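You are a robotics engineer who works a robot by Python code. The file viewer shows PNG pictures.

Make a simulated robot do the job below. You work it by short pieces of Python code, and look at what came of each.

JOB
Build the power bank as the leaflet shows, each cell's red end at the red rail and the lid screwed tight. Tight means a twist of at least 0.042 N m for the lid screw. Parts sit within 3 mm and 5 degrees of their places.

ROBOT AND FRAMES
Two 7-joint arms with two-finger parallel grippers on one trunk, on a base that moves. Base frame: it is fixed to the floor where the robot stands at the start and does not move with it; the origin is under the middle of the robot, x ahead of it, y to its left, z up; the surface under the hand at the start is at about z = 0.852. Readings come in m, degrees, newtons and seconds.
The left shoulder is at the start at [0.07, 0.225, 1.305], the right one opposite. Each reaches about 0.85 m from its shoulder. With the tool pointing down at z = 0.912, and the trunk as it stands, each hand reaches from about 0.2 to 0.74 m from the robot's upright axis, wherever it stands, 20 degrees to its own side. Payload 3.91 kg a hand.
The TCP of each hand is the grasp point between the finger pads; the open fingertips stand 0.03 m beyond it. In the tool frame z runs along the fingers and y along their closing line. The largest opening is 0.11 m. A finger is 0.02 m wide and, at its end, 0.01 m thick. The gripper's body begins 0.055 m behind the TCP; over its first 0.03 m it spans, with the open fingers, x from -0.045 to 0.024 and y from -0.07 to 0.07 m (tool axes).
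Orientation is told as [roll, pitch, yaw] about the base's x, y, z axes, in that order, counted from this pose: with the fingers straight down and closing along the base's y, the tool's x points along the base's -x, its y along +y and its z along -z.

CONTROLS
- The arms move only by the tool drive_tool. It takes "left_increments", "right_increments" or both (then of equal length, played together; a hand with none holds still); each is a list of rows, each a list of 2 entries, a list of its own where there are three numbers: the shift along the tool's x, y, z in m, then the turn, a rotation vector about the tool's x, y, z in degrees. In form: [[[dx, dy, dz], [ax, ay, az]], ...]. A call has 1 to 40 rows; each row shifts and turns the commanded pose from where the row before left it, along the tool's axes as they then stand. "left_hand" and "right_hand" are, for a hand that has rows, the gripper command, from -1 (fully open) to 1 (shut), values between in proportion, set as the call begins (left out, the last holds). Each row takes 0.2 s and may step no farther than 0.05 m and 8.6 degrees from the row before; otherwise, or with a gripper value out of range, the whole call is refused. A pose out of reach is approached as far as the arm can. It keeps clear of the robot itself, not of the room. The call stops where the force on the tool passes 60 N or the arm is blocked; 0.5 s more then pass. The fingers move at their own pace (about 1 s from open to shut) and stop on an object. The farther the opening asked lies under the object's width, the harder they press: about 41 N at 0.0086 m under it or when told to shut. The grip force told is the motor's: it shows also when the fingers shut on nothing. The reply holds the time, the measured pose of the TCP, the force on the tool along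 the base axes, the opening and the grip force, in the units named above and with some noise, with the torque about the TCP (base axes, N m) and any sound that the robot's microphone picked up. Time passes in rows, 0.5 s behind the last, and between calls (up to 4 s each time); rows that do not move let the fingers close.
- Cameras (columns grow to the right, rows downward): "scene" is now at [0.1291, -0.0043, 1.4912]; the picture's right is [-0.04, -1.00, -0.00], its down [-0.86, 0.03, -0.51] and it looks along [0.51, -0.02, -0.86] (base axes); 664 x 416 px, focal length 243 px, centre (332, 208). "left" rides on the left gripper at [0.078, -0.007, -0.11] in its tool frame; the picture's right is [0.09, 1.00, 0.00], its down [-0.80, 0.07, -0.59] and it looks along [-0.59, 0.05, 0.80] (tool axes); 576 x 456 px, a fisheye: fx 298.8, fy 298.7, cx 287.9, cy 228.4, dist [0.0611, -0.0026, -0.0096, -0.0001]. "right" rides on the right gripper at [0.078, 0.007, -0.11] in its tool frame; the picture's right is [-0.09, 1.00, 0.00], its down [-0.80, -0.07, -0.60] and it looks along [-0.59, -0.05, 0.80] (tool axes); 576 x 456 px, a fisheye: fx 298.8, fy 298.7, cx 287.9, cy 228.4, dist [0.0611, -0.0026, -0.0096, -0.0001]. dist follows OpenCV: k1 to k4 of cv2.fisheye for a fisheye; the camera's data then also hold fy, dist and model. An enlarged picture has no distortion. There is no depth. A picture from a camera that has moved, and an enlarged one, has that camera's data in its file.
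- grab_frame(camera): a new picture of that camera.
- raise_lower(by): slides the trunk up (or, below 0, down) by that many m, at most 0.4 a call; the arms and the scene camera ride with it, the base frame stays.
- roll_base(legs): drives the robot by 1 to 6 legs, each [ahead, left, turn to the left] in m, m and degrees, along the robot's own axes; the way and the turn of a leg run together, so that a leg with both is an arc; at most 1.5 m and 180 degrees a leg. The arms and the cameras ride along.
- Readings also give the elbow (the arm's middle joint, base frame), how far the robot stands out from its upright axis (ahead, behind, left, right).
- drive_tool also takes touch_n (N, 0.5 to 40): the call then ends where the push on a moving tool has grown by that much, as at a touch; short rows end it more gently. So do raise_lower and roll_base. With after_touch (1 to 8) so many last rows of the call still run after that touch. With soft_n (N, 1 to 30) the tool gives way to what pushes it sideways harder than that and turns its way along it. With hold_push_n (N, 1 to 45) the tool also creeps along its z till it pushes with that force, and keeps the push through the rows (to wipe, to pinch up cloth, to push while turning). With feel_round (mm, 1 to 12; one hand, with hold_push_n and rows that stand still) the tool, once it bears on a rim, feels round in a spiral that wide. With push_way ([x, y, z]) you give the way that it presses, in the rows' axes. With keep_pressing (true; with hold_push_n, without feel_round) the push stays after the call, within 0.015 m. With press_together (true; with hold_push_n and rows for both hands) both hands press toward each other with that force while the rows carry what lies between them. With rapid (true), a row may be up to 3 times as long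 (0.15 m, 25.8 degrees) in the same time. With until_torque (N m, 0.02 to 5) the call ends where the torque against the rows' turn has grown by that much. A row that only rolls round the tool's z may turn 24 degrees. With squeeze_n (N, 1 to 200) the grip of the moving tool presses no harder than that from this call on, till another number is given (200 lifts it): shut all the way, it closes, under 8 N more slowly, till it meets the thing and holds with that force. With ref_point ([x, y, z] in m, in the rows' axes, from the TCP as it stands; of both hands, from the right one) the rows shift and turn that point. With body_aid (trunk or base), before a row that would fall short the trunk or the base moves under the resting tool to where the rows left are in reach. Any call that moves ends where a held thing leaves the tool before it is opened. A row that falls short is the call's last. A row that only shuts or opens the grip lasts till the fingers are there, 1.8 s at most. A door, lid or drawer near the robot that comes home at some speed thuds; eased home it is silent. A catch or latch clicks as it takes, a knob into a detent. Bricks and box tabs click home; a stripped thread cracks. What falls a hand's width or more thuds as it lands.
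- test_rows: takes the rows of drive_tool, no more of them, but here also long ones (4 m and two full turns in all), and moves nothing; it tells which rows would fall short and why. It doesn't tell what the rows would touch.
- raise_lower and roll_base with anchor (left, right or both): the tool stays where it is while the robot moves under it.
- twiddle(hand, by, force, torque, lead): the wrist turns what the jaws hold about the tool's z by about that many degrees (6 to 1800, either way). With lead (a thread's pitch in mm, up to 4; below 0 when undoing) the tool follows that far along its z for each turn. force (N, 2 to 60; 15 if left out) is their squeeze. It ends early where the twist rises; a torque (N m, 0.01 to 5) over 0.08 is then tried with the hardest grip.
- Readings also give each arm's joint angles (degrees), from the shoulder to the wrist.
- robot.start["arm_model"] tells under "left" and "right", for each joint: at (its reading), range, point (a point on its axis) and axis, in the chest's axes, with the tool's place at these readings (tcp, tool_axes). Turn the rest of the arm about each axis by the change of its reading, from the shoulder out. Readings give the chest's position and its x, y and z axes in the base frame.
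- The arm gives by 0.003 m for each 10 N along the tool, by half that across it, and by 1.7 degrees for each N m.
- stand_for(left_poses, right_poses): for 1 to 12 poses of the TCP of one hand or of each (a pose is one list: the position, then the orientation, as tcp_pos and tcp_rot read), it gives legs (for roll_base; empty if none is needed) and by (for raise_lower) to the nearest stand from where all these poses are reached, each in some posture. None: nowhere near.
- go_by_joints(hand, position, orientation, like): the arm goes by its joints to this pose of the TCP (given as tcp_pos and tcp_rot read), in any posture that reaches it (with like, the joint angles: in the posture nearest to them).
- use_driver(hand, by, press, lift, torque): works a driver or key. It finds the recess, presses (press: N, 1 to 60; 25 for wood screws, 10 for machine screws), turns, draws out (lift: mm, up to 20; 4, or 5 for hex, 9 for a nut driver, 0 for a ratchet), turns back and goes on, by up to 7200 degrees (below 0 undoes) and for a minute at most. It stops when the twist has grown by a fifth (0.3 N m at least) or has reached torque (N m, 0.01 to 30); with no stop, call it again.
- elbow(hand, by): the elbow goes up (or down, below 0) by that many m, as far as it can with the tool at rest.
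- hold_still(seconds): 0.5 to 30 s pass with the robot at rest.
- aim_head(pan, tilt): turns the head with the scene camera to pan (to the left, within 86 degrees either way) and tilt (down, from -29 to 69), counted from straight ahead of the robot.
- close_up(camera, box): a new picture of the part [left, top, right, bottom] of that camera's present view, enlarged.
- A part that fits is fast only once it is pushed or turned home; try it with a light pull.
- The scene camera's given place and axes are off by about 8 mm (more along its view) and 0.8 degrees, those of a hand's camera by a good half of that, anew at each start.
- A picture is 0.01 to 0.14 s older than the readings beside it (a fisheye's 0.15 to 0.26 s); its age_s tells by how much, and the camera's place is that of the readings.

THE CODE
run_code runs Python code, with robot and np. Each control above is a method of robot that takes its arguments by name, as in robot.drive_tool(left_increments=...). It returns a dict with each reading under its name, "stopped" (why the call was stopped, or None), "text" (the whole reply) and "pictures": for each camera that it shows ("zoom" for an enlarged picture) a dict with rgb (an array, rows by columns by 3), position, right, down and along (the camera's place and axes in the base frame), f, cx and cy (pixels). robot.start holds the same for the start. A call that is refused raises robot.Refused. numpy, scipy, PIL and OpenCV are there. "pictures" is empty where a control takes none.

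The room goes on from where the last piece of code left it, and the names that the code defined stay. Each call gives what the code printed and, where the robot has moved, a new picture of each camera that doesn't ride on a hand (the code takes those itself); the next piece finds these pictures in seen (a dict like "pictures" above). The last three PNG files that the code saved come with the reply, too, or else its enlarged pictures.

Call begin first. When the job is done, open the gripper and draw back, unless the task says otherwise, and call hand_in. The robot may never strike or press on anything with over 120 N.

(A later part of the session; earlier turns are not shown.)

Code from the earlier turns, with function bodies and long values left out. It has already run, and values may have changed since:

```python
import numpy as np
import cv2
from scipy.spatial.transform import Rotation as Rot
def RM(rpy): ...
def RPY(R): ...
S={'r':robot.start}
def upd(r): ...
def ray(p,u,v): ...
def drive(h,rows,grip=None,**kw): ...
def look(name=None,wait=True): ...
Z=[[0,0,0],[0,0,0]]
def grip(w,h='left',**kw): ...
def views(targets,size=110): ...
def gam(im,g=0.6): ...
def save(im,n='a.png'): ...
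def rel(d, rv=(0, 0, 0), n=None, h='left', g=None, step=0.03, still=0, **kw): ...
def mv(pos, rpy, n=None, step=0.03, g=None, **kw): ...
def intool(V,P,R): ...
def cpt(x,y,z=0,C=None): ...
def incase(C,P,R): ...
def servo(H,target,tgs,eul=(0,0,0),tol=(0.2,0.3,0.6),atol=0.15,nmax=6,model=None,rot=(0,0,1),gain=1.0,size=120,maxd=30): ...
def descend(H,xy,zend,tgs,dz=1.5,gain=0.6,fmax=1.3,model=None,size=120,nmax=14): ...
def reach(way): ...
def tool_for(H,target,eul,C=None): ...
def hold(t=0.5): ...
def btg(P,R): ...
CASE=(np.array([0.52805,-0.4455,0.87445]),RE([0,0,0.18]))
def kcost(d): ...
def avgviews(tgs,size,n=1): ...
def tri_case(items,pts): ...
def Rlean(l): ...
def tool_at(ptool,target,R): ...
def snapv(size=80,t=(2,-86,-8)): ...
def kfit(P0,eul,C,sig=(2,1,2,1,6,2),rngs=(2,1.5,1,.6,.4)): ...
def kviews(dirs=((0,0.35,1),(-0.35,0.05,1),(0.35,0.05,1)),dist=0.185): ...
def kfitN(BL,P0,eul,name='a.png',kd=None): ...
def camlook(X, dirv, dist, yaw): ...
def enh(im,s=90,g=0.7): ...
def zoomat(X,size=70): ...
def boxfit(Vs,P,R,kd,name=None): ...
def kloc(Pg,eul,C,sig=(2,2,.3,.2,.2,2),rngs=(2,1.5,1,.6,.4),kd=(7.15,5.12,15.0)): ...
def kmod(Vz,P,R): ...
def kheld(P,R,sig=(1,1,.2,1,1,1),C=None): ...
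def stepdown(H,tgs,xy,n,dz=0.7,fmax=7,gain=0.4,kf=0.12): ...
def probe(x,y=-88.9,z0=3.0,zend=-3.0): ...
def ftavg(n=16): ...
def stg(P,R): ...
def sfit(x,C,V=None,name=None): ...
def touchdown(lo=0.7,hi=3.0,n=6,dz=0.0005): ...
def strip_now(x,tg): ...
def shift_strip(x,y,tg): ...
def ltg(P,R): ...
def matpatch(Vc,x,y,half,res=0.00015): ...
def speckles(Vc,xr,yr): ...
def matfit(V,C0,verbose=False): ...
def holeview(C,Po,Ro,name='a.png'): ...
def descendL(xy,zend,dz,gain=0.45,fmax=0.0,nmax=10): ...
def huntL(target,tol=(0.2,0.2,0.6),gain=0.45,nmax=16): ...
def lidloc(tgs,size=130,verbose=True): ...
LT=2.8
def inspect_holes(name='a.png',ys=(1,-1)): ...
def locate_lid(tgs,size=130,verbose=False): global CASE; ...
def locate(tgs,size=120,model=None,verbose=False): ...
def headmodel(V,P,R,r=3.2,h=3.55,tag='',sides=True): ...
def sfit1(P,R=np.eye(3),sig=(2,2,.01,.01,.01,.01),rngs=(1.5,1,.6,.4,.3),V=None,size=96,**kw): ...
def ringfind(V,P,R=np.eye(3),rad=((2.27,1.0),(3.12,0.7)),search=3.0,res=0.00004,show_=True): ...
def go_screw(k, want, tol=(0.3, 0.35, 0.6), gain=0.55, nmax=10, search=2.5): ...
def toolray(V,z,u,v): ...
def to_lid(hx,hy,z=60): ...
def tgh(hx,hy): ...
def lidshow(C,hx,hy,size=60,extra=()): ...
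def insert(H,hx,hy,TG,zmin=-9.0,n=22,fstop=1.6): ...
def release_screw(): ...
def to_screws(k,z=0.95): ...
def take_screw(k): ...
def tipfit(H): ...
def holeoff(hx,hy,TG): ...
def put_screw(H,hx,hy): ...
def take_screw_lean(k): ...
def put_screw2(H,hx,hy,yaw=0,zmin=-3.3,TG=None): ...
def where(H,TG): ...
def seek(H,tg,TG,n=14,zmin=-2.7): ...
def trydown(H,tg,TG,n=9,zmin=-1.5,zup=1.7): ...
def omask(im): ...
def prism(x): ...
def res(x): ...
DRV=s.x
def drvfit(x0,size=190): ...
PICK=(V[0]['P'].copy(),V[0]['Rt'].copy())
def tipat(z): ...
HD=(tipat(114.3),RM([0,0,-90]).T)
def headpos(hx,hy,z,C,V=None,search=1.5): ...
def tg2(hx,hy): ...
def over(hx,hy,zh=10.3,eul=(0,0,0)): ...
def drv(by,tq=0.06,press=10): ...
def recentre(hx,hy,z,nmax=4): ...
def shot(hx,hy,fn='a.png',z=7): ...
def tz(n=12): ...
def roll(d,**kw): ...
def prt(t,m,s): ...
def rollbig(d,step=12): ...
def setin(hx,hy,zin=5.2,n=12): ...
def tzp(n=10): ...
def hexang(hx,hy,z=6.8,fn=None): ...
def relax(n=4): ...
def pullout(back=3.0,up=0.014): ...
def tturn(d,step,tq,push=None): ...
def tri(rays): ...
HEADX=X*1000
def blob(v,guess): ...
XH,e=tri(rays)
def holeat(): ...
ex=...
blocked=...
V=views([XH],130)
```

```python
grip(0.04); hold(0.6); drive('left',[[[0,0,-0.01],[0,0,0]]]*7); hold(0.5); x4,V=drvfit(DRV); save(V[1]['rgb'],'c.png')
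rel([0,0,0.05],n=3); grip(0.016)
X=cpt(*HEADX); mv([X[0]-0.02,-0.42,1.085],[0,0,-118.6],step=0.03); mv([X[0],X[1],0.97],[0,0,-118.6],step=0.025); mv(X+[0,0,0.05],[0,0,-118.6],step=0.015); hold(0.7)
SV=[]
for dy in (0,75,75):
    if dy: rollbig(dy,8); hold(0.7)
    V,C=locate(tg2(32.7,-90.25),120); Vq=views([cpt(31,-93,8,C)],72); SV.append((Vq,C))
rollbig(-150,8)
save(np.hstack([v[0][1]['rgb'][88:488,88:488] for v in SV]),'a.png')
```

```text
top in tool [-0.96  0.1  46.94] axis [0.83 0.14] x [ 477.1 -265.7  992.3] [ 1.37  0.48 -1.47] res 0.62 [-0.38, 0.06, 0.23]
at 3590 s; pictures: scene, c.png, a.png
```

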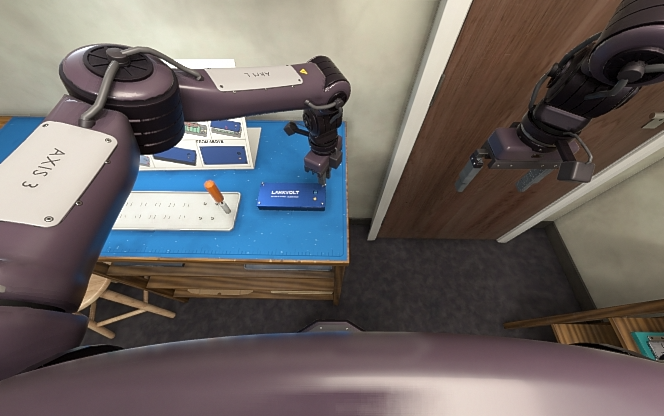

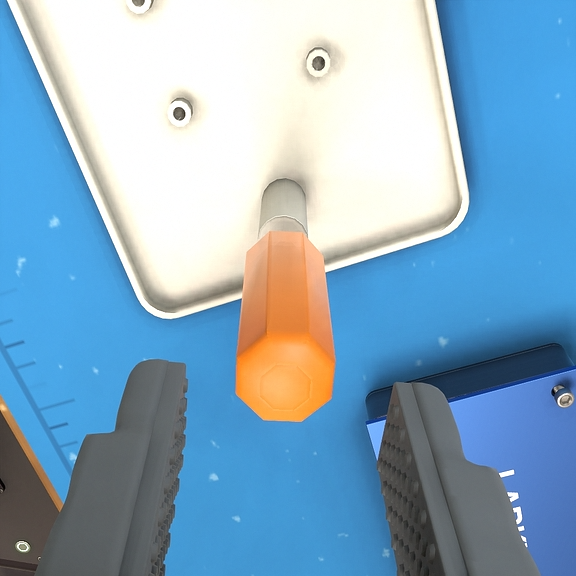

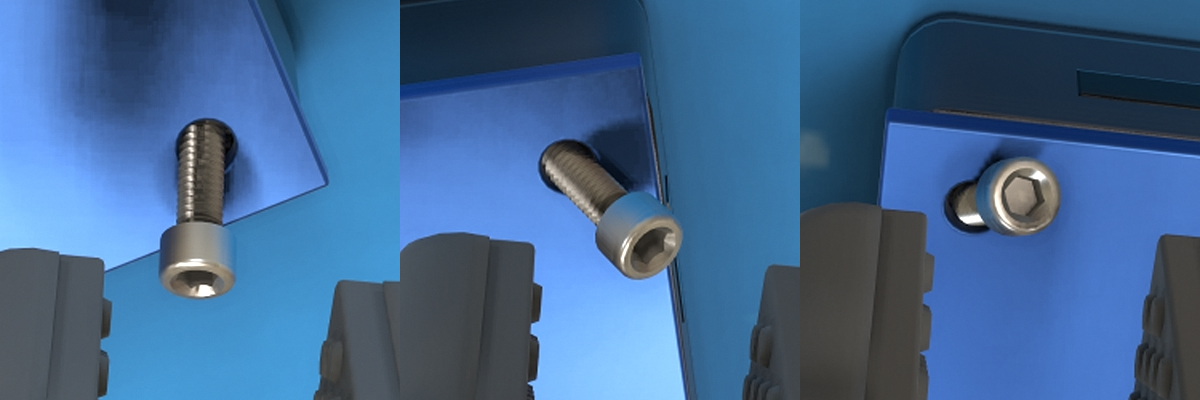

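```python
def cray(k,u,v):
    Vq,C=SV[k]; o,d=ray(Vq[1],u+88,v+88); return C[1].T@(o-C[0]),C[1].T@d
X,e=tri([cray(0,198,278),cray(1,252,248),cray(2,225,194)]); print(X*1000,e); HEADX=X*1000
n0=np.cross(cray(0,198,278)[1],cray(0,202,140)[1]); n1=np.cross(cray(1,252,248)[1],cray(1,168,165)[1]); u=np.cross(n0,n1); u/=np.linalg.norm(u); u*=np.sign(u[2])
print(u,np.degrees(np.arccos(u[2])),np.degrees(np.arctan2(u[1],u[0])),'tip',HEADX-16*u)
az=np.degrees(np.arctan2(u[1],u[0])); tl=np.arccos(u[2]); kx=np.cross([0,0,1],u); kx/=np.linalg.norm(kx)
RSC=Rot.from_rotvec(kx*tl).as_matrix(); RG=RSC@RM([0,0,az]); print(RPY(RG),RG[:,2])
Pg=cpt(*HEADX)-CASE[1]@RG@np.array([0,0,0.0268]); print(reach([(Pg+CASE[1]@u*0.025,CASE[1]@RG),(Pg,CASE[1]@RG)]))
```

```text
[ 29.1256 -97.0501  12.9935] [0.14, 0.21, 0.15]
[-0.2444 -0.4988  0.8316] 33.74140943615808 -116.09897323706052 tip [ 33.0352 -89.0691  -0.3114]
[  -0.0004   33.4825 -116.0988] [ 0.2427  0.4975 -0.8328]
left hand would fall short: row 2, 3 (row 2: the arm would meet the robot's body; short by 0.004 m and 4.0 degrees; another posture of the arm reaches the last pose; with body_aid the robot looks for a place from which the rows are in reach)
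at 3590 s; pictures: scene
```

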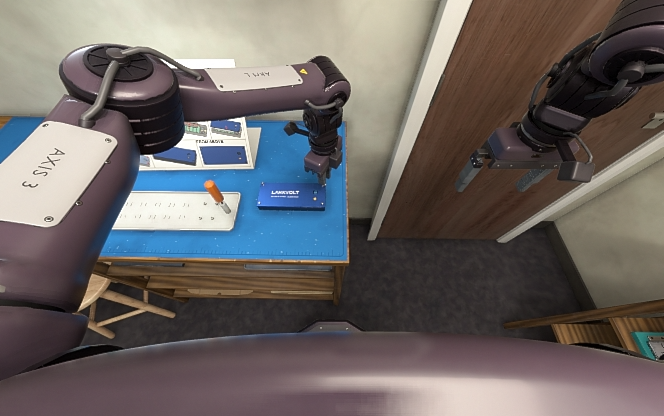

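```python
for l in (28,24,20,14):
    Rg=CASE[1]@Rot.from_rotvec(kx*np.radians(l)).as_matrix()@RM([0,0,az]); Pg=cpt(*HEADX)-Rg@np.array([0,0,0.0268])
    print(l,reach([(Pg-Rg[:,2]*0.02,Rg),(Pg,Rg),(Pg-Rg[:,2]*0.008,Rg)]))
```

```text
28 every row is in reach
24 every row is in reach
20 every row is in reach
14 every row is in reach
at 3590 s; pictures: scene
```

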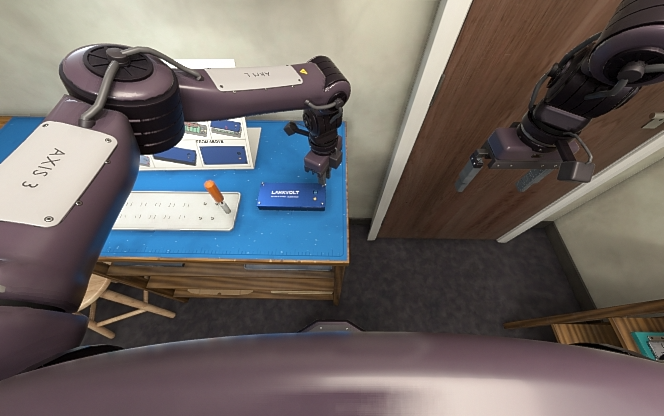

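```python
TG=tg2(32.7,-90.25)
Rg=CASE[1]@Rot.from_rotvec(kx*np.radians(20)).as_matrix()@RM([0,0,az]); Pg=cpt(*HEADX)-Rg@np.array([0,0,0.0268])
mv(Pg-Rg[:,2]*0.02,Rg,step=0.01); hold(0.6)
def gohead(want,tol=(0.7,0.35,0.6),nmax=9):
    for i in range(nmax+1):
        V,C=locate(TG,120); X=cpt(*HEADX,C); p=V[0]; a=p['Rt'].T@(X-p['P'])*1000
        Vq=views([X],96); P,im,q=ringfind(Vq,X,C[1]@RSC,search=1.5); b=Vq[0]['Rt'].T@(P-Vq[0]['P'])*1000
        print(i,a.round(2),b.round(2),round(q,2),S['r']['left_mean force']); a=b if np.linalg.norm(a-b)<1.3 else a
        d=a-np.array(want)
        if np.all(abs(d)<tol) or i==nmax or np.linalg.norm(S['r']['left_mean force'])>1.6: break
        g=np.where(abs(d)>2.5,(abs(d)-0.9)/np.maximum(abs(d),1e-6),0.5); rel(p['Rt']@(d*g)/1000,step=0.004)
    return Vq,P,im
gohead((0,0,35),tol=(0.9,0.9,1.5),nmax=3)
Vq,P,im=gohead((0,0,26.8)); save(im,'a.png'); save(Vq[1]['rgb'],'b.png')
```

```text
0 [ 0.77  0.27 45.37] [ 0.59  0.15 45.37] 1.49 [0.02, -0.14, 0.26]
1 [ 0.73  0.76 36.52] [ 0.31  0.65 36.66] 1.6 [-0.03, -0.07, -0.16]
2 [ 0.15  0.74 35.32] [-0.18  0.6  35.4 ] 1.59 [0.08, -0.37, -0.06]
0 [ 0.11  0.73 35.32] [-0.13  0.59 35.38] 1.59 [0.23, -0.15, 0.03]
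1 [ 1.55  0.05 27.37] [ 1.16 -0.23 27.56] 1.63 [-0.14, 0.08, 0.27]
2 [ 0.45 -0.16 27.27] [ 0.34 -0.25 27.28] 1.62 [0.47, -0.12, 0.1]
at 3601 s; pictures: scene, a.png, b.png
```

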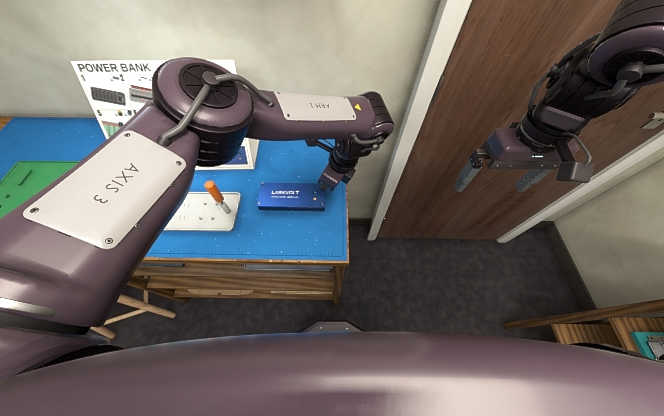

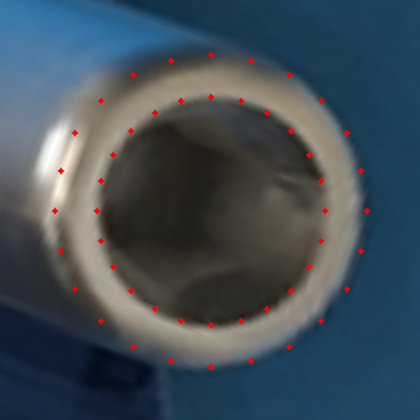

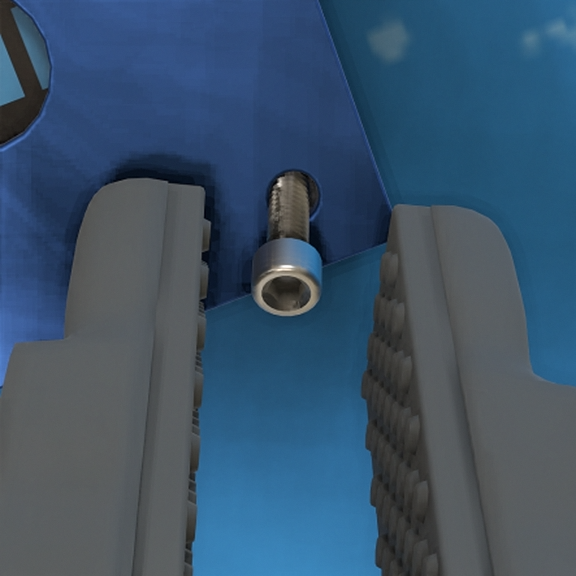

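```python
Vq,P,im=gohead((0,0,26.5),tol=(0.8,0.4,0.5),nmax=5)
drive('left',[Z],1.0,squeeze_n=6); hold(0.5); drive('left',[Z,Z],1.0,squeeze_n=20); hold(0.5); print(S['r']['left_opening'],S['r']['left_mean force'])
Rs=CASE[1]@RSC; Va=views([P],96); Pa,ima,q=ringfind(Va,P,Rs,search=1.0); H5=intool(Va,Pa,Rs); print('in tool',H5[0]*1000,H5[1].round(3)); save(Va[1]['rgb'],'a.png')
H5=(H5[0]+H5[1]@np.array([0,0,-0.016]),H5[1])
rel(Rs[:,2]*0.004,n=4); print(S['r']['left_mean force']); rel([0,0,0.01],n=5); hold(0.5)
H5t,im=tipfit(H5); print(H5[0]*1000); save(im,'b.png')
```

```text
0 [ 0.6  -0.14 27.28] [ 0.32 -0.26 27.33] 1.62 [-0.26, 0.19, -0.46]
1 [ 0.38  0.22 26.33] [ 0.13  0.11 26.42] 1.64 [0.18, -0.21, -0.2]
0.0058 [0.29, 0.23, -0.04]
in tool [-1.1245  0.0421 27.9259] [[ 0.431  0.871 -0.235]
 [ 0.897 -0.443  0.002]
 [-0.102 -0.212 -0.972]]
[0.79, 0.2, 0.52]
{'s-1': (0.02, 7), 's1': (0.12, 7), 'tip': (-0.01, 16)}
tip [ 2.86  0.64 43.56]
[ 2.637   0.0096 43.4774]
at 3612 s; pictures: scene, a.png, b.png
```

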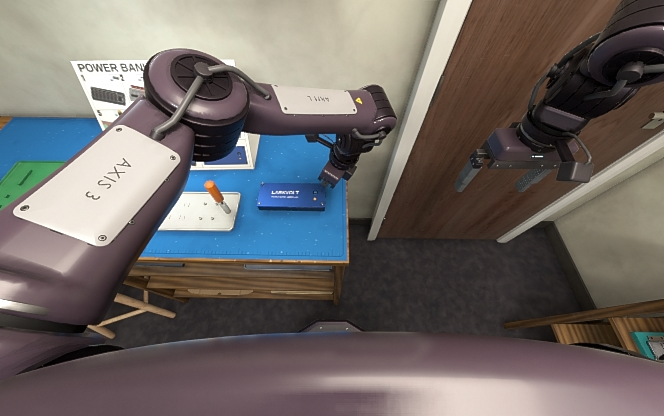

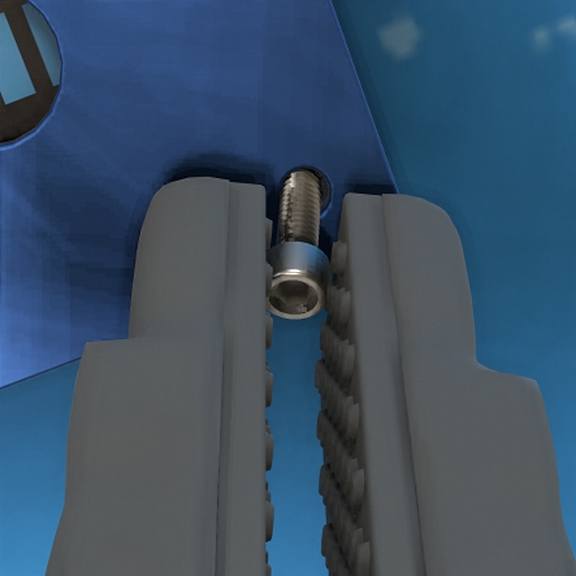

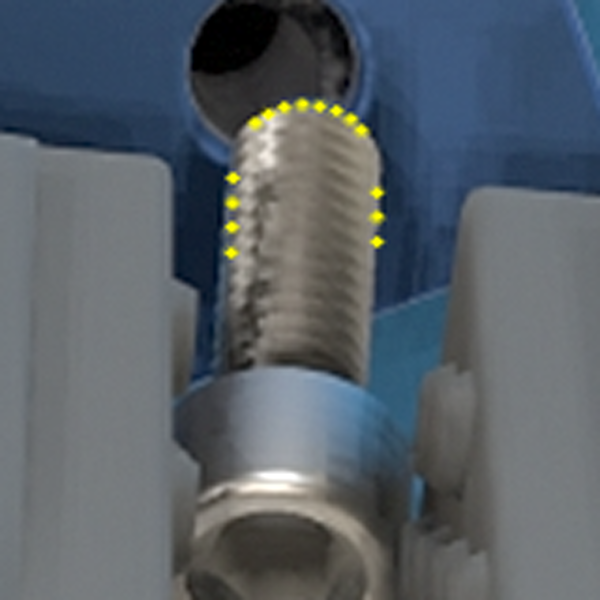

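```python
hd=np.array([-0.4,0.0,26.65]); tp=np.array([3.52,0.57,42.2]); zz=(hd-tp)/np.linalg.norm(hd-tp)
xx=H5[1][:,0]-zz*(H5[1][:,0]@zz); xx/=np.linalg.norm(xx); H5u=(tp/1000,np.c_[xx,np.cross(zz,xx),zz])
p=look(); Xh=cpt(32.7,-90.25,LT); cam=p['position']; print((np.array(cam)-Xh)*1000)
rel([0,0,0.008]); d=Xh-np.array(cam); rel([d[0],d[1],0],step=0.01); hold(0.7)
V,C=locate(TG,120); X=cpt(32.7,-90.25,LT,C); Vq=views([X],60); print((np.array(Vq[0]['position'])-X)*1000)
P,im,q=ringfind(Vq,X,C[1],rad=((2.68,1.0),),search=1.2); print(incase(C,P,C[1])[0]); save(cv2.resize(gam(im,0.6) if True else im,(700,700),interpolation=cv2.INTER_CUBIC),'a.png'); save(Vq[1]['rgb'],'b.png')
```

```text
[ -2.8298  21.2564 184.9436]
[ -0.3703   1.0134 193.2432]
[ 32.74 -90.29   2.8 ]
at 3616 s; pictures: scene, a.png, b.png
```

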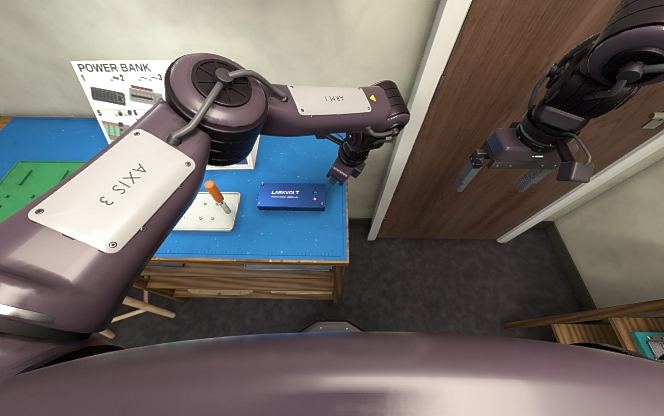

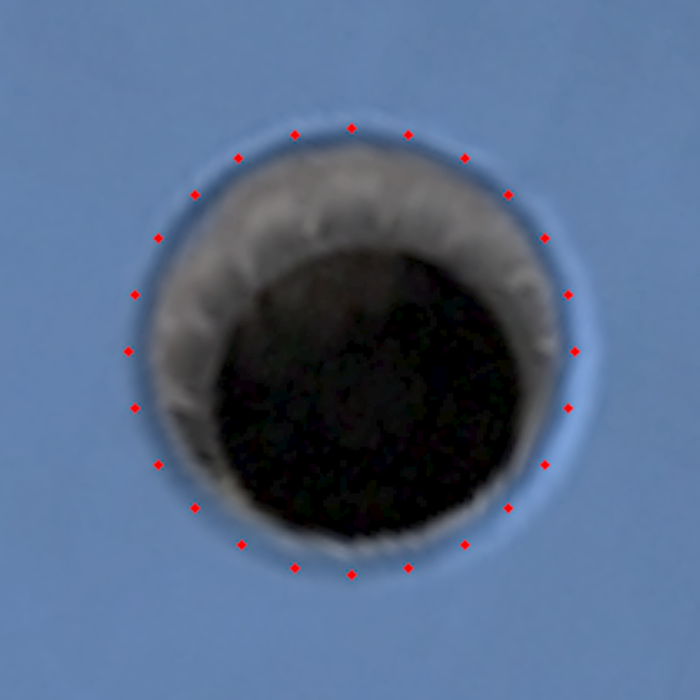

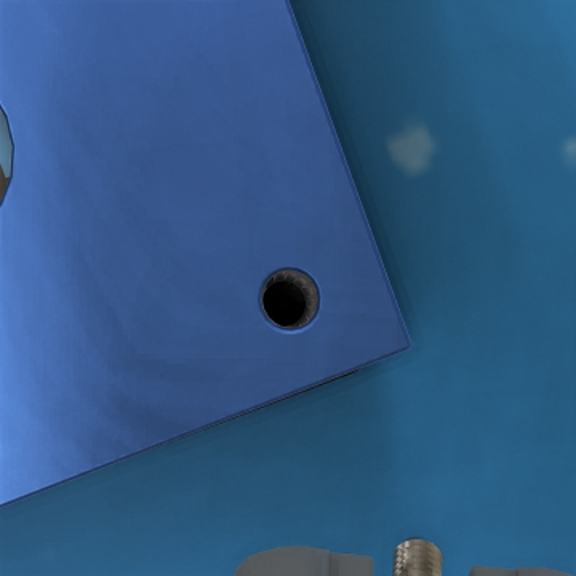

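```python
eul=(0,0,0); tgt=np.array([32.15,-90.45])
P,R=tool_for(H5u,(tgt[0],tgt[1],18),eul); print(RPY(R)); mv(P,R,step=0.01); hold(0.7)
servo(H5u,(tgt[0],tgt[1],LT+7),TG,eul=eul,rot=(1,1,0),gain=0.7,atol=0.6,nmax=3,tol=(0.7,0.7,2),size=110,maxd=40)
Ht,im=tipfit(H5u); save(im,'a.png')
descend(H5u,tgt,LT+1.4,TG,dz=2.0,gain=0.45,fmax=1.1,nmax=8,size=110)
a,F,C=where(H5u,TG); Vz=views([cpt(32.7,-90.25,LT+2,C)],72); save(Vz[-1]['rgb'],'b.png')
```

```text
[  -1.8201  -14.2689 -115.2536]
0 obj [ 32.03 -90.69  17.92] [-0.39 -0.13 -0.24] case dev [ 0.5 -0.4 -0.3] F [-0.02, 0.17, 0.17]
1 obj [ 32.52 -90.19  11.62] [ 0.2  -0.13 -0.28] case dev [ 0.4 -0.1  0.3] F [-0.09, 0.32, -0.35]
{'s-1': (-0.02, 7), 's1': (0.01, 7), 'tip': (-0.02, 16)}
tip [ 3.5   0.59 42.2 ]
0 obj [ 32.6  -90.06  11.7 ] [ 0.19 -0.11 -0.24] case dev [ 0.3 -0.1  0.2] F [-0.04, -0.11, -0.01]
1 obj [ 32.2  -90.21   9.75] [ 0.12 -0.09 -0.19] case dev [-0.3 -0.1 -0.1] F [0.08, -0.47, 0.2]
2 obj [ 31.71 -90.41   7.54] [ 0.17 -0.11 -0.25] case dev [ 0.1 -0.3  0. ] F [0.37, -0.15, -0.18]
3 obj [ 32.34 -90.58   6.67] [ 0.15 -0.1  -0.22] case dev [-0.8  0.2  0.5] F [0.18, 0.05, 0.28]
4 obj [ 31.91 -90.7    4.79] [ 0.17 -0.12 -0.24] case dev [-0.4 -0.   0.1] F [-0.2, -0.16, -0.07]
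5 obj [ 32.64 -89.78   4.03] [ 0.2  -0.15 -0.23] case dev [0.  0.1 0.3] F [-0.09, -0.01, -0.37]
[ 32.62 -89.78   4.06] [ 0.2 -0.2 -0.2] [0.07 0.01 0.25]
at 3628 s; pictures: scene, a.png, b.png
```

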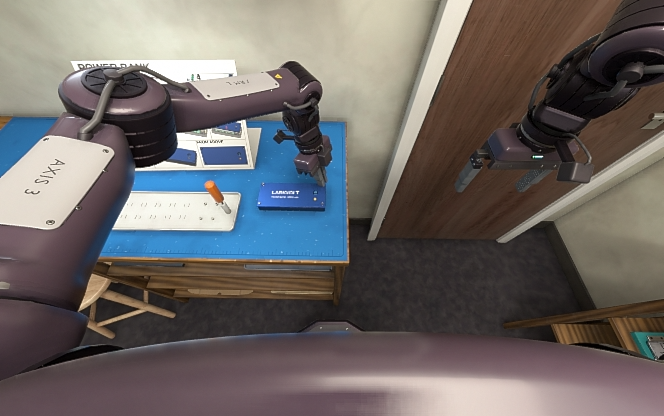

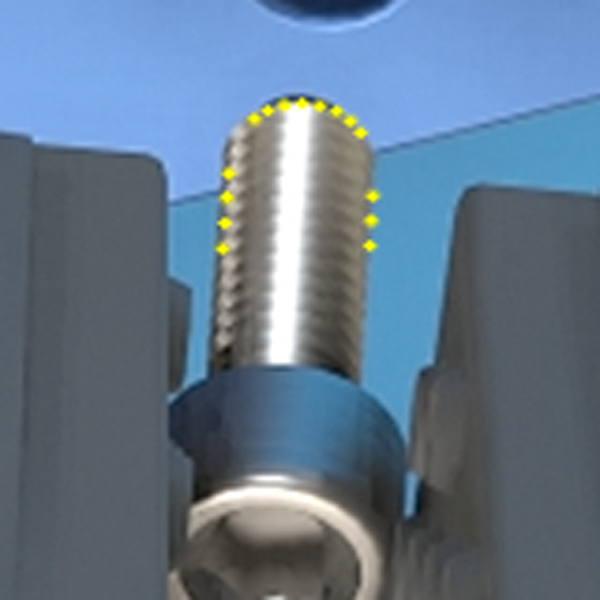

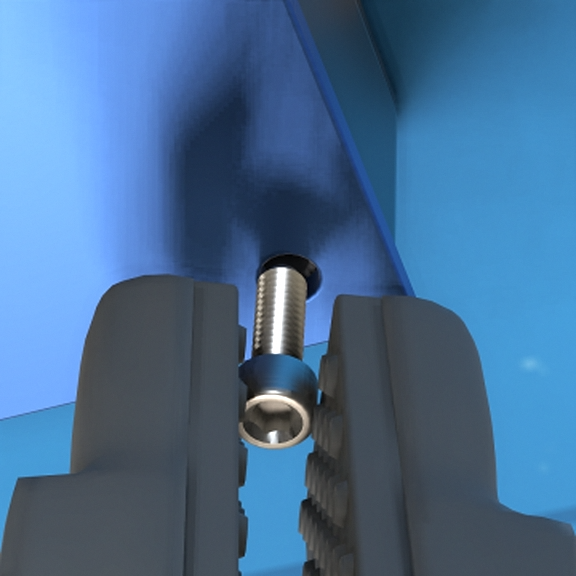

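```python
def feed(H,tg,TG,n=22,zmin=-3.3):
    tg=np.array(tg,float); a,F,C=where(H,TG)
    for i in range(n):
        ex=tg-a[:2]; Fs=np.where(abs(F[:2])>0.6,F[:2],0)
        if F[2]>1.5: tg=tg+np.clip(0.15*Fs,-.2,.2); d=np.r_[np.clip(ex*0.3+0.1*Fs,-.3,.3),0.7]
        elif np.linalg.norm(ex)<0.45: d=np.r_[0,0,-1.2]
        elif a[2]<-0.6: d=np.r_[np.clip(ex*0.2+0.1*Fs,-.2,.2),-0.9]
        else: d=np.r_[np.clip(ex*0.35,-.3,.3),0]
        rel(C[1]@d/1000); a,F,C=where(H,TG)
        if a[2]<zmin: break
    return a,F,C
a,F,C=feed(H5u,(32.25,-90.55),TG)
Vz=views([cpt(32.7,-90.25,LT+2,C)],72); save(Vz[-1]['rgb'],'b.png')
```

```text
[ 32.64 -89.74   4.06] [ 0.2 -0.2 -0.2] [ 0.08 -0.1   0.06]
[ 32.65 -89.77   4.09] [ 0.2 -0.1 -0.2] [-0.12  0.09  0.35]
[ 32.26 -89.91   4.26] [ 0.2 -0.2 -0.2] [ 0.    0.19 -0.05]
[ 32.03 -91.07   3.38] [ 0.1 -0.1 -0.2] [ 0.27  0.15 -0.05]
[ 32.57 -91.17   3.44] [ 0.1 -0.1 -0.2] [ 0.21 -0.11 -0.11]
[ 32.28 -91.29   2.69] [ 0.1 -0.2 -0.2] [0.05 0.27 0.14]
[ 32.31 -91.26   2.72] [ 0.1 -0.2 -0.2] [0.13 0.15 0.28]
[ 32.33 -91.24   2.75] [ 0.1 -0.2 -0.2] [ 0.39  0.07 -0.04]
[ 31.94 -90.35   2.87] [ 0.1 -0.1 -0.2] [-0.09 -0.11  0.11]
[ 31.77 -90.07   2.39] [ 0.  -0.2 -0.2] [-0.17 -0.54  0.35]
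[ 32.32 -90.15   1.44] [ 0.1 -0.1 -0.2] [ 0.06 -0.54  0.03]
[ 33.   -90.16   0.5 ] [ 0.1 -0.1 -0.2] [ 0.27 -0.15 -0.14]
[ 33.01 -90.3    0.57] [ 0.1 -0.1 -0.2] [-0.33 -0.03 -0.28]
[ 32.42 -90.6    0.79] [ 0.1 -0.1 -0.3] [-0.05  0.08  0.09]
[ 31.99 -90.71  -0.41] [ 0.2 -0.2 -0.2] [-0.02 -0.19  0.01]
[ 31.91 -90.92  -1.26] [ 0.2 -0.2 -0.2] [0.75 0.   0.12]
[ 31.92 -90.62  -3.02] [-0.  -0.2 -0.2] [ 1.28 -1.1   0.42]
[ 32.09 -90.92  -5.77] [ 0.1 -0.2 -0.2] [ 0.61 -1.68 -2.09]
at 3645 s; pictures: scene, b.png
```

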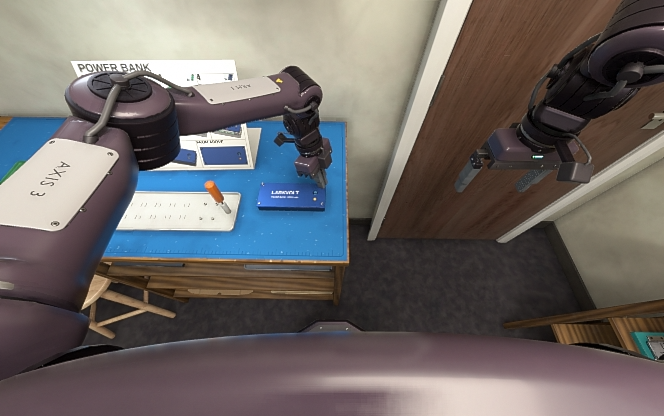

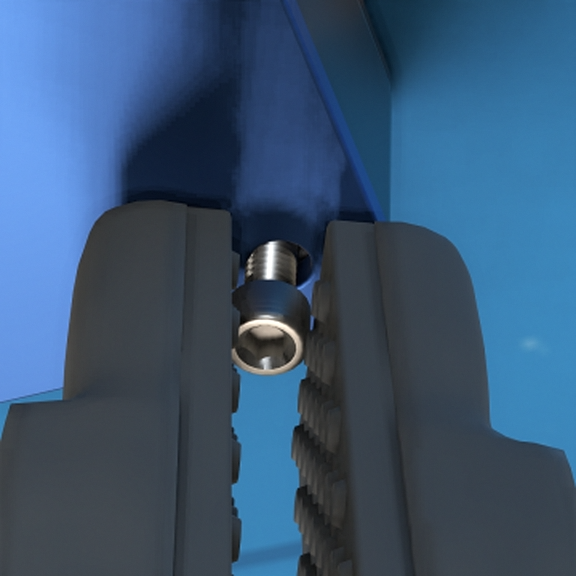

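```python
grip(0.013); hold(0.6); rel([0,0,0.02],n=5); hold(0.4)
def onhead(hx,hy,zh,ztip,yaw=None,tol=(0.45,0.4,0.4),nmax=9,first=True,ax=None):
    # fingertips' centre on the screw axis, at height ztip (case mm); zh = head top
    TG=tg2(hx,hy)
    if yaw is not None:
        R=CASE[1]@RM([0,0,yaw]); mv(cpt(hx,hy,zh+8)+[0,0,0.03],R,step=0.01); hold(0.6)
    V,C=locate(TG,120)
    if ax is None:
        X=cpt(hx,hy,zh,C); Vq=views([X],96); P,im,q=ringfind(Vq,X,C[1],search=1.6); ax=incase(C,P,C[1])[0][:2]; print('head',ax.round(2),round(q,2))
    for i in range(nmax+1):
        if i: V,C=locate(TG,120)
        p=V[0]; a=C[1].T@(p['P']+p['Rt']@np.array([0,0,0.03])-C[0])*1000; d=np.r_[ax,ztip]-a; F=np.array(S['r']['left_mean force'])
        rv=np.degrees(np.cross(-p['Rt'][:,2],C[1][:,2])); dt=p['Rt'].T@C[1]@d
        print(i,a.round(2),'tilt',rv[:2].round(1),F)
        if (np.all(abs(dt)<tol) and np.abs(rv).max()<0.7) or i==nmax: break
        if F[2]>1.6: rel([0,0,0.001]); continue
        g=np.where(abs(d)>2.5,(abs(d)-1.0)/np.maximum(abs(d),1e-6),0.5); rv=np.where(abs(rv)>0.4,rv,0)
        rel(C[1]@(d*g)/1000-np.cross(np.radians(rv),p['Rt']@np.array([0,0,0.03])),rv,step=0.004)
    return ax,C
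ax,C=onhead(32.7,-90.25,10.3,6.6,yaw=-90)
Vz=views([cpt(32.7,-90.25,8,C)],96); save(Vz[-1]['rgb'],'a.png'); print(S['r']['left_joint angles'])
```

```text
Traceback (most recent call last):
  File "code261", line 1, in <module>
    grip(0.013); hold(0.6); rel([0,0,0.02],n=5); hold(0.4)
                                                 ~~~~^^^^^
  File "code53", line 14, in hold
    r=upd(robot.hold_still(seconds=t))
          ~~~~~~~~~~~~~~~~^^^^^^^^^^^
Refused: 0.4 is not a number from 0.5 to 30
at 3647 s; pictures: scene
```

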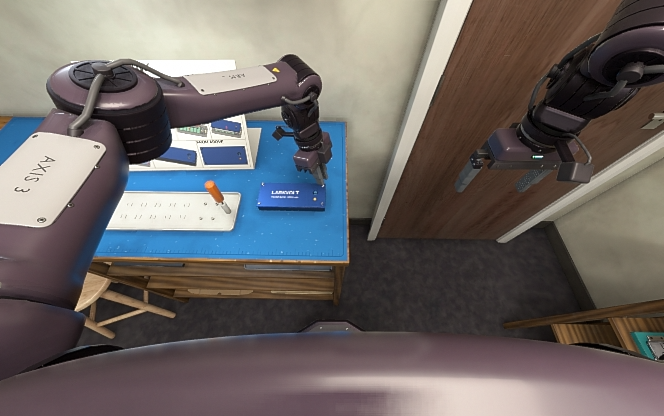

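```python
def onhead(hx,hy,zh,ztip,yaw=None,tol=(0.45,0.4,0.4),nmax=9,ax=None):
    # fingertips' centre on the screw axis, at height ztip (case mm); zh = head top
    TG=tg2(hx,hy)
    if yaw is not None:
        R=CASE[1]@RM([0,0,yaw]); mv(cpt(hx,hy,zh+8)+[0,0,0.03],R,step=0.01); hold(0.6)
    V,C=locate(TG,120)
    if ax is None:
        X=cpt(hx,hy,zh,C); Vq=views([X],96); P,im,q=ringfind(Vq,X,C[1],search=1.6); ax=incase(C,P,C[1])[0][:2]; print('head',ax.round(2),round(q,2))
    for i in range(nmax+1):
        if i: V,C=locate(TG,120)
        p=V[0]; a=C[1].T@(p['P']+p['Rt']@np.array([0,0,0.03])-C[0])*1000; d=np.r_[ax,ztip]-a; F=np.array(S['r']['left_mean force'])
        rv=np.degrees(np.cross(-p['Rt'][:,2],C[1][:,2])); dt=p['Rt'].T@C[1]@d
        print(i,a.round(2),'tilt',rv[:2].round(1),F)
        if (np.all(abs(dt)<tol) and np.abs(rv).max()<0.7) or i==nmax: break
        if F[2]>1.6: rel([0,0,0.001]); continue
        g=np.where(abs(d)>2.5,(abs(d)-1.0)/np.maximum(abs(d),1e-6),0.5); rv=np.where(abs(rv)>0.4,rv,0)
        rel(C[1]@(d*g)/1000-np.cross(np.radians(rv),p['Rt']@np.array([0,0,0.03])),rv,step=0.004)
    return ax,C
hold(0.5); ax,C=onhead(32.7,-90.25,10.3,6.6,yaw=-90)
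Vz=views([cpt(32.7,-90.25,8,C)],96); save(Vz[-1]['rgb'],'a.png'); print(S['r']['left_joint angles'])
```

```text
head [ 32.02 -90.37] 1.22
0 [ 32.74 -90.66  16.28] tilt [ 0.5 -0.2] [ 0.28 -0.04 -0.09]
1 [ 32.   -89.94   7.6 ] tilt [-0.1 -0.3] [-0.05  0.15 -0.01]
2 [ 32.38 -90.05   6.74] tilt [-0.1 -0.2] [ 0.04 -0.13 -0.11]
[84.6, 4.5, -108.7, 57.5, -70.8, 5.4, 54.2]
at 3654 s; pictures: scene, a.png
```

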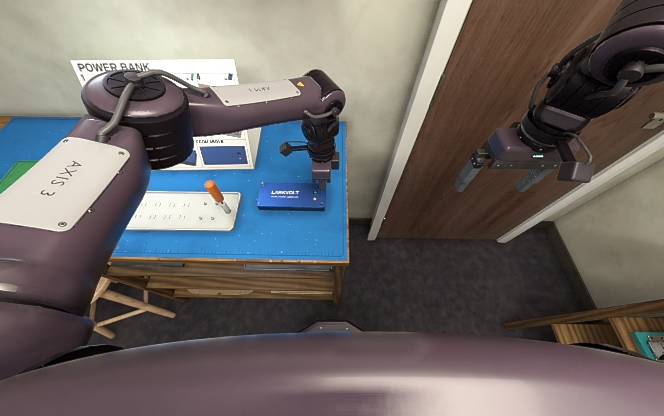

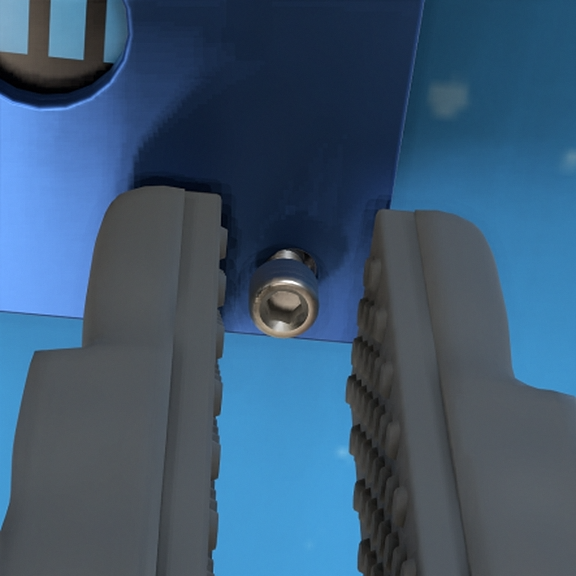

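```python
def tw(by,force=15,torque=None,lead=0.7):
    t0=S['r']['clock']; kw=dict(hand='left',by=by,force=force,lead=lead)
    if torque: kw['torque']=torque
    r=upd(robot.twiddle(**kw)); L=r['text'].split('\n')
    print('dt',round(r['clock']-t0,1),[l for l in L if not l.split(':')[0].startswith(('left','right','clock','trunk','robot','stands','chest','head pan'))],r['left_tcp_pos'],r['left_tcp_rot'],'j7',r['left_joint angles'][-1],'open',r['left_opening'],r['left_ft_force']); return r
def headz(hx,hy,ax,z0,fn='a.png'):
    V,C=locate(tg2(hx,hy),120); X=cpt(ax[0],ax[1],z0,C); Vq=views([X],96); P,im,q=ringfind(Vq,X,C[1],search=1.8)
    o=C[1].T@(np.array(Vq[1]['position'])-C[0])*1000; b=incase(C,P,C[1])[0]; d=b-o; t=(np.array(ax)-o[:2])@d[:2]/(d[:2]@d[:2]); c=o+t*d
    p=V[0]; a=C[1].T@(p['P']+p['Rt']@np.array([0,0,0.03])-C[0])*1000
    print('head top',c.round(2),'q',round(q,2),'fingertips',a.round(2),'case',(C[0]*1000).round(1),round(RPY(C[1])[2]%360-180,2)); save(Vq[1]['rgb'],fn); return c[2],a
headz(32.7,-90.25,ax,10.3)
r=tw(540,torque=0.05); z,a=headz(32.7,-90.25,ax,9.6)
```

```text
head top [ 32.06 -90.36  10.24] q 1.3 fingertips [ 32.48 -89.99   6.81] case [ 524.4 -445.8  874.9] 0.21
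dt 27.4 ['fingers rolled: 540.0', 'strokes: 4'] [0.5574, -0.5349, 0.9117] [0.1, -0.7, 90.0] j7 -115.0 open 0.0129 [0.9, 0.0, -0.1]
head top [ 32.2  -90.35   9.29] q 1.62 fingertips [ 31.93 -90.21   6.86] case [ 523.5 -445.2  875. ] 0.25
at 3683 s; pictures: scene, a.png
```

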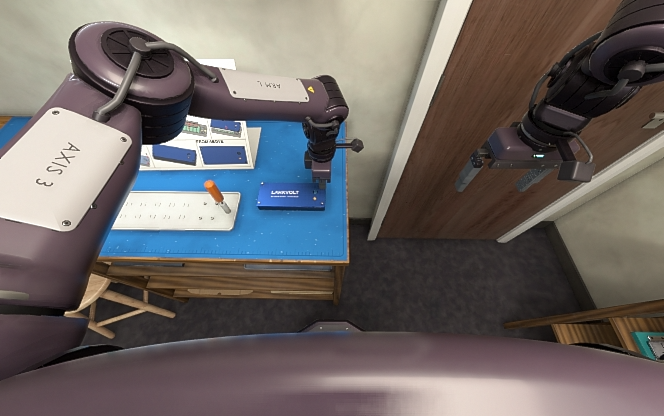

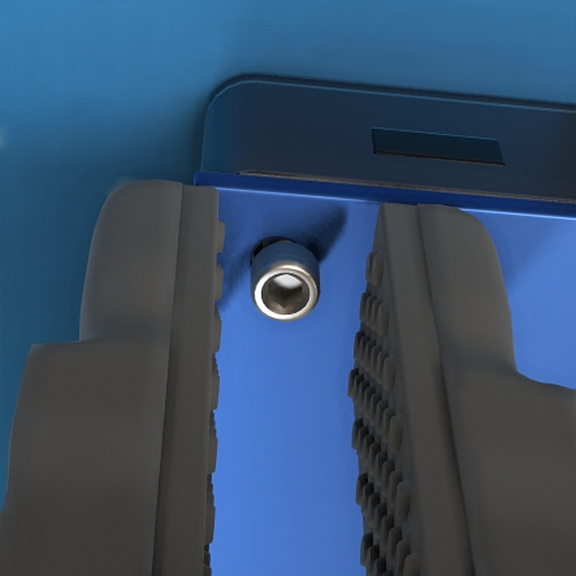

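```python
def backto(yaw):
    ps=S['r']['left_tcp_rot'][2]; ps=ps-360 if ps>20 else ps
    if abs(ps-yaw)>2: rollbig(ps-yaw,12); hold(0.6)
backto(-90); z,a=headz(32.7,-90.25,ax,9.3)
onhead(32.7,-90.25,z,z-3.9,ax=ax); r=tw(720,torque=0.05); backto(-90); z,a=headz(32.7,-90.25,ax,z-1.4)
```

```text
head top [ 32.04 -90.37   9.65] q 1.42 fingertips [ 32.43 -89.17   6.2 ] case [ 524.  -446.6  874.3] 0.4
0 [ 32.42 -89.2    6.16] tilt [-0.8 -0.2] [-0.05 -0.07 -0.42]
1 [ 31.84 -90.52   6.33] tilt [ 0.2 -0.2] [-0.29  0.37 -0.25]
2 [ 31.76 -90.6    5.64] tilt [ 0.1 -0.2] [ 0.14 -0.2  -0.28]
dt 37.6 ['fingers rolled: 720.0', 'strokes: 5'] [0.557, -0.5355, 0.9122] [-0.1, -0.3, 89.4] j7 -117.3 open 0.012 [0.2, -1.1, -0.5]
head top [ 32.01 -90.37   8.32] q 1.45 fingertips [ 31.2  -89.73   5.46] case [ 525.2 -445.5  874.5] 0.59
at 3734 s; pictures: scene, a.png
```

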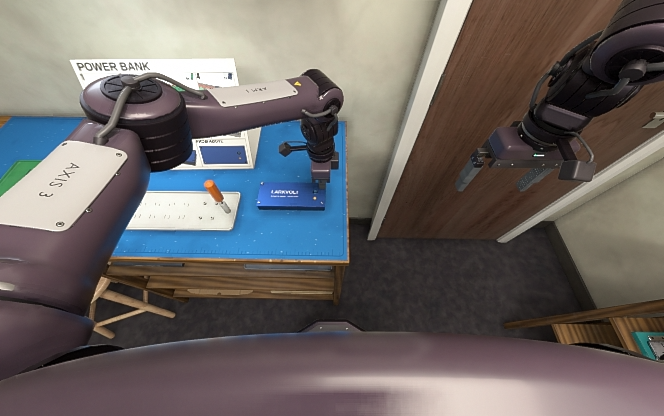

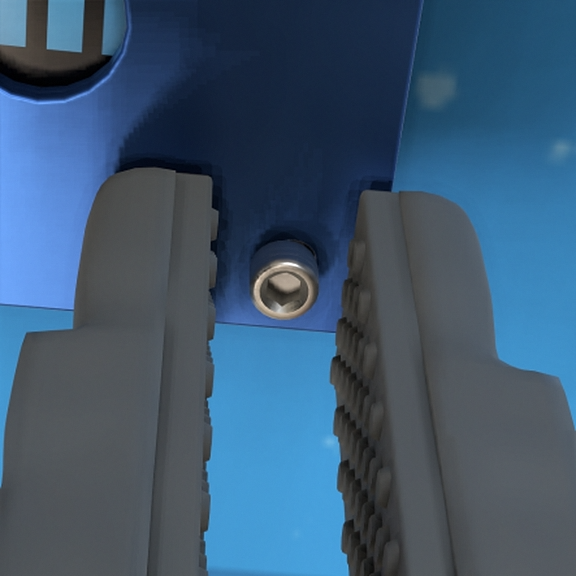

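```python
AXS={'FR':ax.copy()}
onhead(32.7,-90.25,z,4.4,ax=ax); r=tw(450,torque=0.05); backto(-90); z,a=headz(32.7,-90.25,ax,z-0.9); ZS={'FR':z}
rel([0,0,0.016],n=4); grip(0.013)
ax,C=onhead(-32.7,-90.25,10.3,6.4,yaw=-90); AXS['NR']=ax.copy()
z,a=headz(-32.7,-90.25,ax,10.3,'b.png'); r=tw(720,torque=0.05); backto(-90); z,a=headz(-32.7,-90.25,ax,z-1.0,'c.png')
```

```text
0 [ 31.23 -89.72   5.44] tilt [ 0.2 -0.1] [ 0.23 -0.2   0.27]
1 [ 32.11 -90.06   4.79] tilt [ 0.3 -0.1] [ 0.2   0.08 -0.21]
dt 31.4 ['fingers rolled: 450.0', 'strokes: 4'] [0.5581, -0.5359, 0.9105] [0.3, 0.6, 179.9] j7 -36.9 open 0.0323 [0.1, -0.4, 0.1]
head top [ 32.17 -90.35   7.59] q 1.49 fingertips [ 32.15 -90.67   6.08] case [ 524.4 -445.6  874.4] 0.61
head [-33.5  -89.89] 1.49
0 [-34.7  -89.65  16.24] tilt [ 0.1 -0.1] [ 0.07  0.08 -0.02]
1 [-34.44 -90.09   7.62] tilt [ 0.1 -0.1] [-0.2  -0.21  0.34]
2 [-33.01 -89.98   8.19] tilt [ 0.1 -0.1] [0.01 0.04 0.22]
3 [-33.15 -90.     8.19] tilt [ 0.1 -0.1] [ 0.05  0.08 -0.18]
4 [-32.86 -90.07   7.22] tilt [ 0.2 -0.1] [ 0.29 -0.24 -0.08]
5 [-32.77 -90.19   6.43] tilt [ 0.2 -0.1] [-0.36  0.3  -0.16]
6 [-34.21 -89.63   6.48] tilt [ 0.2 -0. ] [-0.07  0.03  0.1 ]
7 [-34.18 -89.63   6.49] tilt [ 0.2 -0. ] [-0.01 -0.27 -0.22]
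8 [-34.18 -89.62   6.48] tilt [0.2 0. ] [-0.27 -0.06  0.08]
9 [-32.91 -89.71   5.6 ] tilt [ 0.1 -0. ] [-0.17  0.17 -0.36]
head top [-33.5  -89.89  10.37] q 1.47 fingertips [-32.98 -89.63   5.64] case [ 524.8 -445.7  874.4] 0.63
dt 36.6 ['fingers rolled: 720.0', 'strokes: 5'] [0.4938, -0.5351, 0.9107] [-0.4, 0.2, 90.0] j7 -108.8 open 0.0128 [-0.4, 0.1, -0.3]
head top [-33.58 -89.9    8.87] q 1.47 fingertips [-34.2  -89.14   5.76] case [ 525.9 -445.7  874.9] 0.94
at 3828 s; pictures: scene, a.png, b.png, c.png
```

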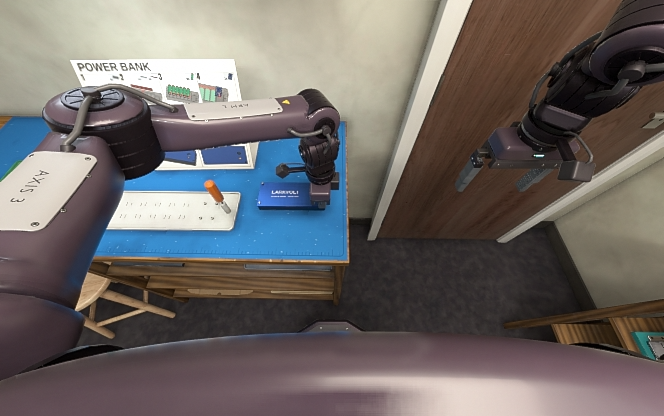

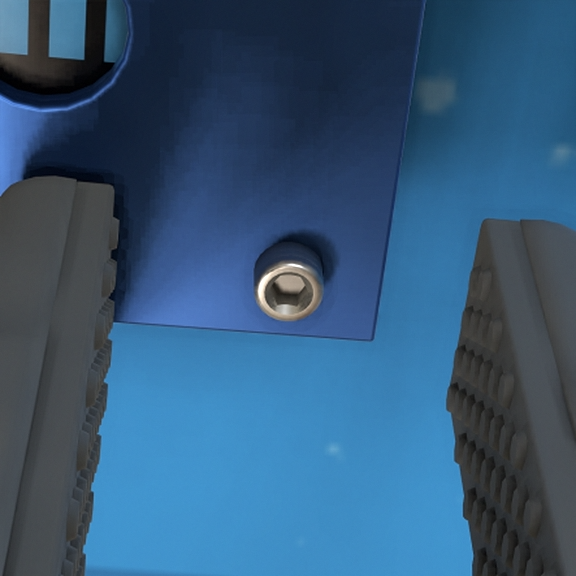

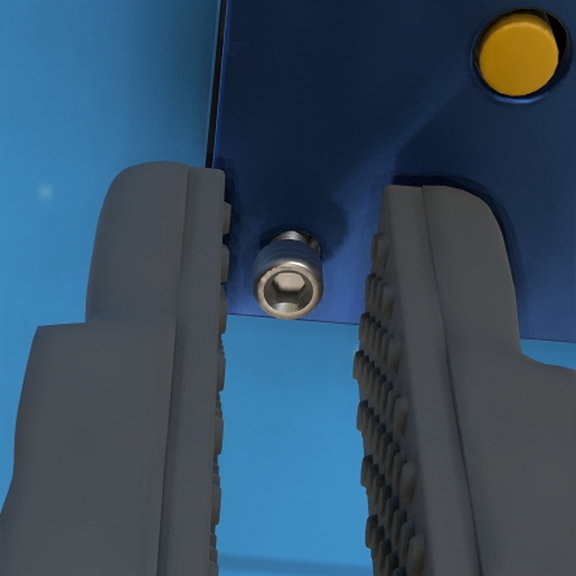

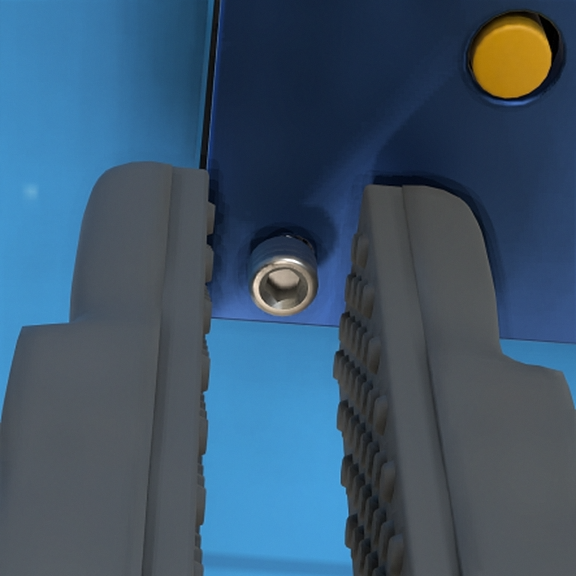

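```python
onhead(-32.7,-90.25,z,5.0,ax=ax,tol=(0.6,0.6,0.4)); r=tw(720,torque=0.05); backto(-90); z,a=headz(-32.7,-90.25,ax,z-1.4); ZS['NR']=z
rel([0,0,0.02],n=4); grip(0.013)
p=look(wait=False); X=cpt(32.7,90.25,30)+[0,0,0.03]; mv([X[0],X[1],max(X[2],p['P'][2])],CASE[1]@RM([0,0,-135]),step=0.02); hold(0.5)
print(S['r']['left_joint angles']); p=look(); save(p['rgb'],'b.png')
```

```text
0 [-34.23 -89.2    5.76] tilt [0.1 0.5] [ 0.25  0.02 -0.25]
1 [-34.06 -90.12   4.1 ] tilt [ 0.  -0.1] [ 0.13  0.09 -0.21]
2 [-33.75 -90.17   4.53] tilt [ 0.  -0.1] [-0.13 -0.14 -0.44]
3 [-33.22 -89.29   4.98] tilt [ 0.1 -0. ] [0.04 0.11 0.04]
4 [-33.29 -89.23   4.97] tilt [ 0.1 -0. ] [0.14 0.19 0.59]
5 [-34.08 -90.21   6.46] tilt [ 0.1 -0.1] [ 0.   -0.3  -0.24]
6 [-33.6  -89.82   4.42] tilt [ 0.2 -0.1] [ 0.19 -0.54 -0.13]
7 [-33.55 -89.77   4.64] tilt [ 0.2 -0.1] [-0.54 -0.06  0.04]
dt 38.0 ['fingers rolled: 720.0', 'strokes: 5'] [0.4931, -0.5348, 0.9095] [-0.1, 0.6, 89.3] j7 -112.2 open 0.0124 [-1.4, -0.1, 0.0]
head top [-33.57 -89.9    7.39] q 1.52 fingertips [-32.8  -87.74   3.99] case [ 526.6 -447.7  875.2] 0.75
[94.6, 30.8, -118.7, 76.2, -64.9, 10.3, 2.1]
at 3884 s; pictures: scene, a.png, b.png
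```

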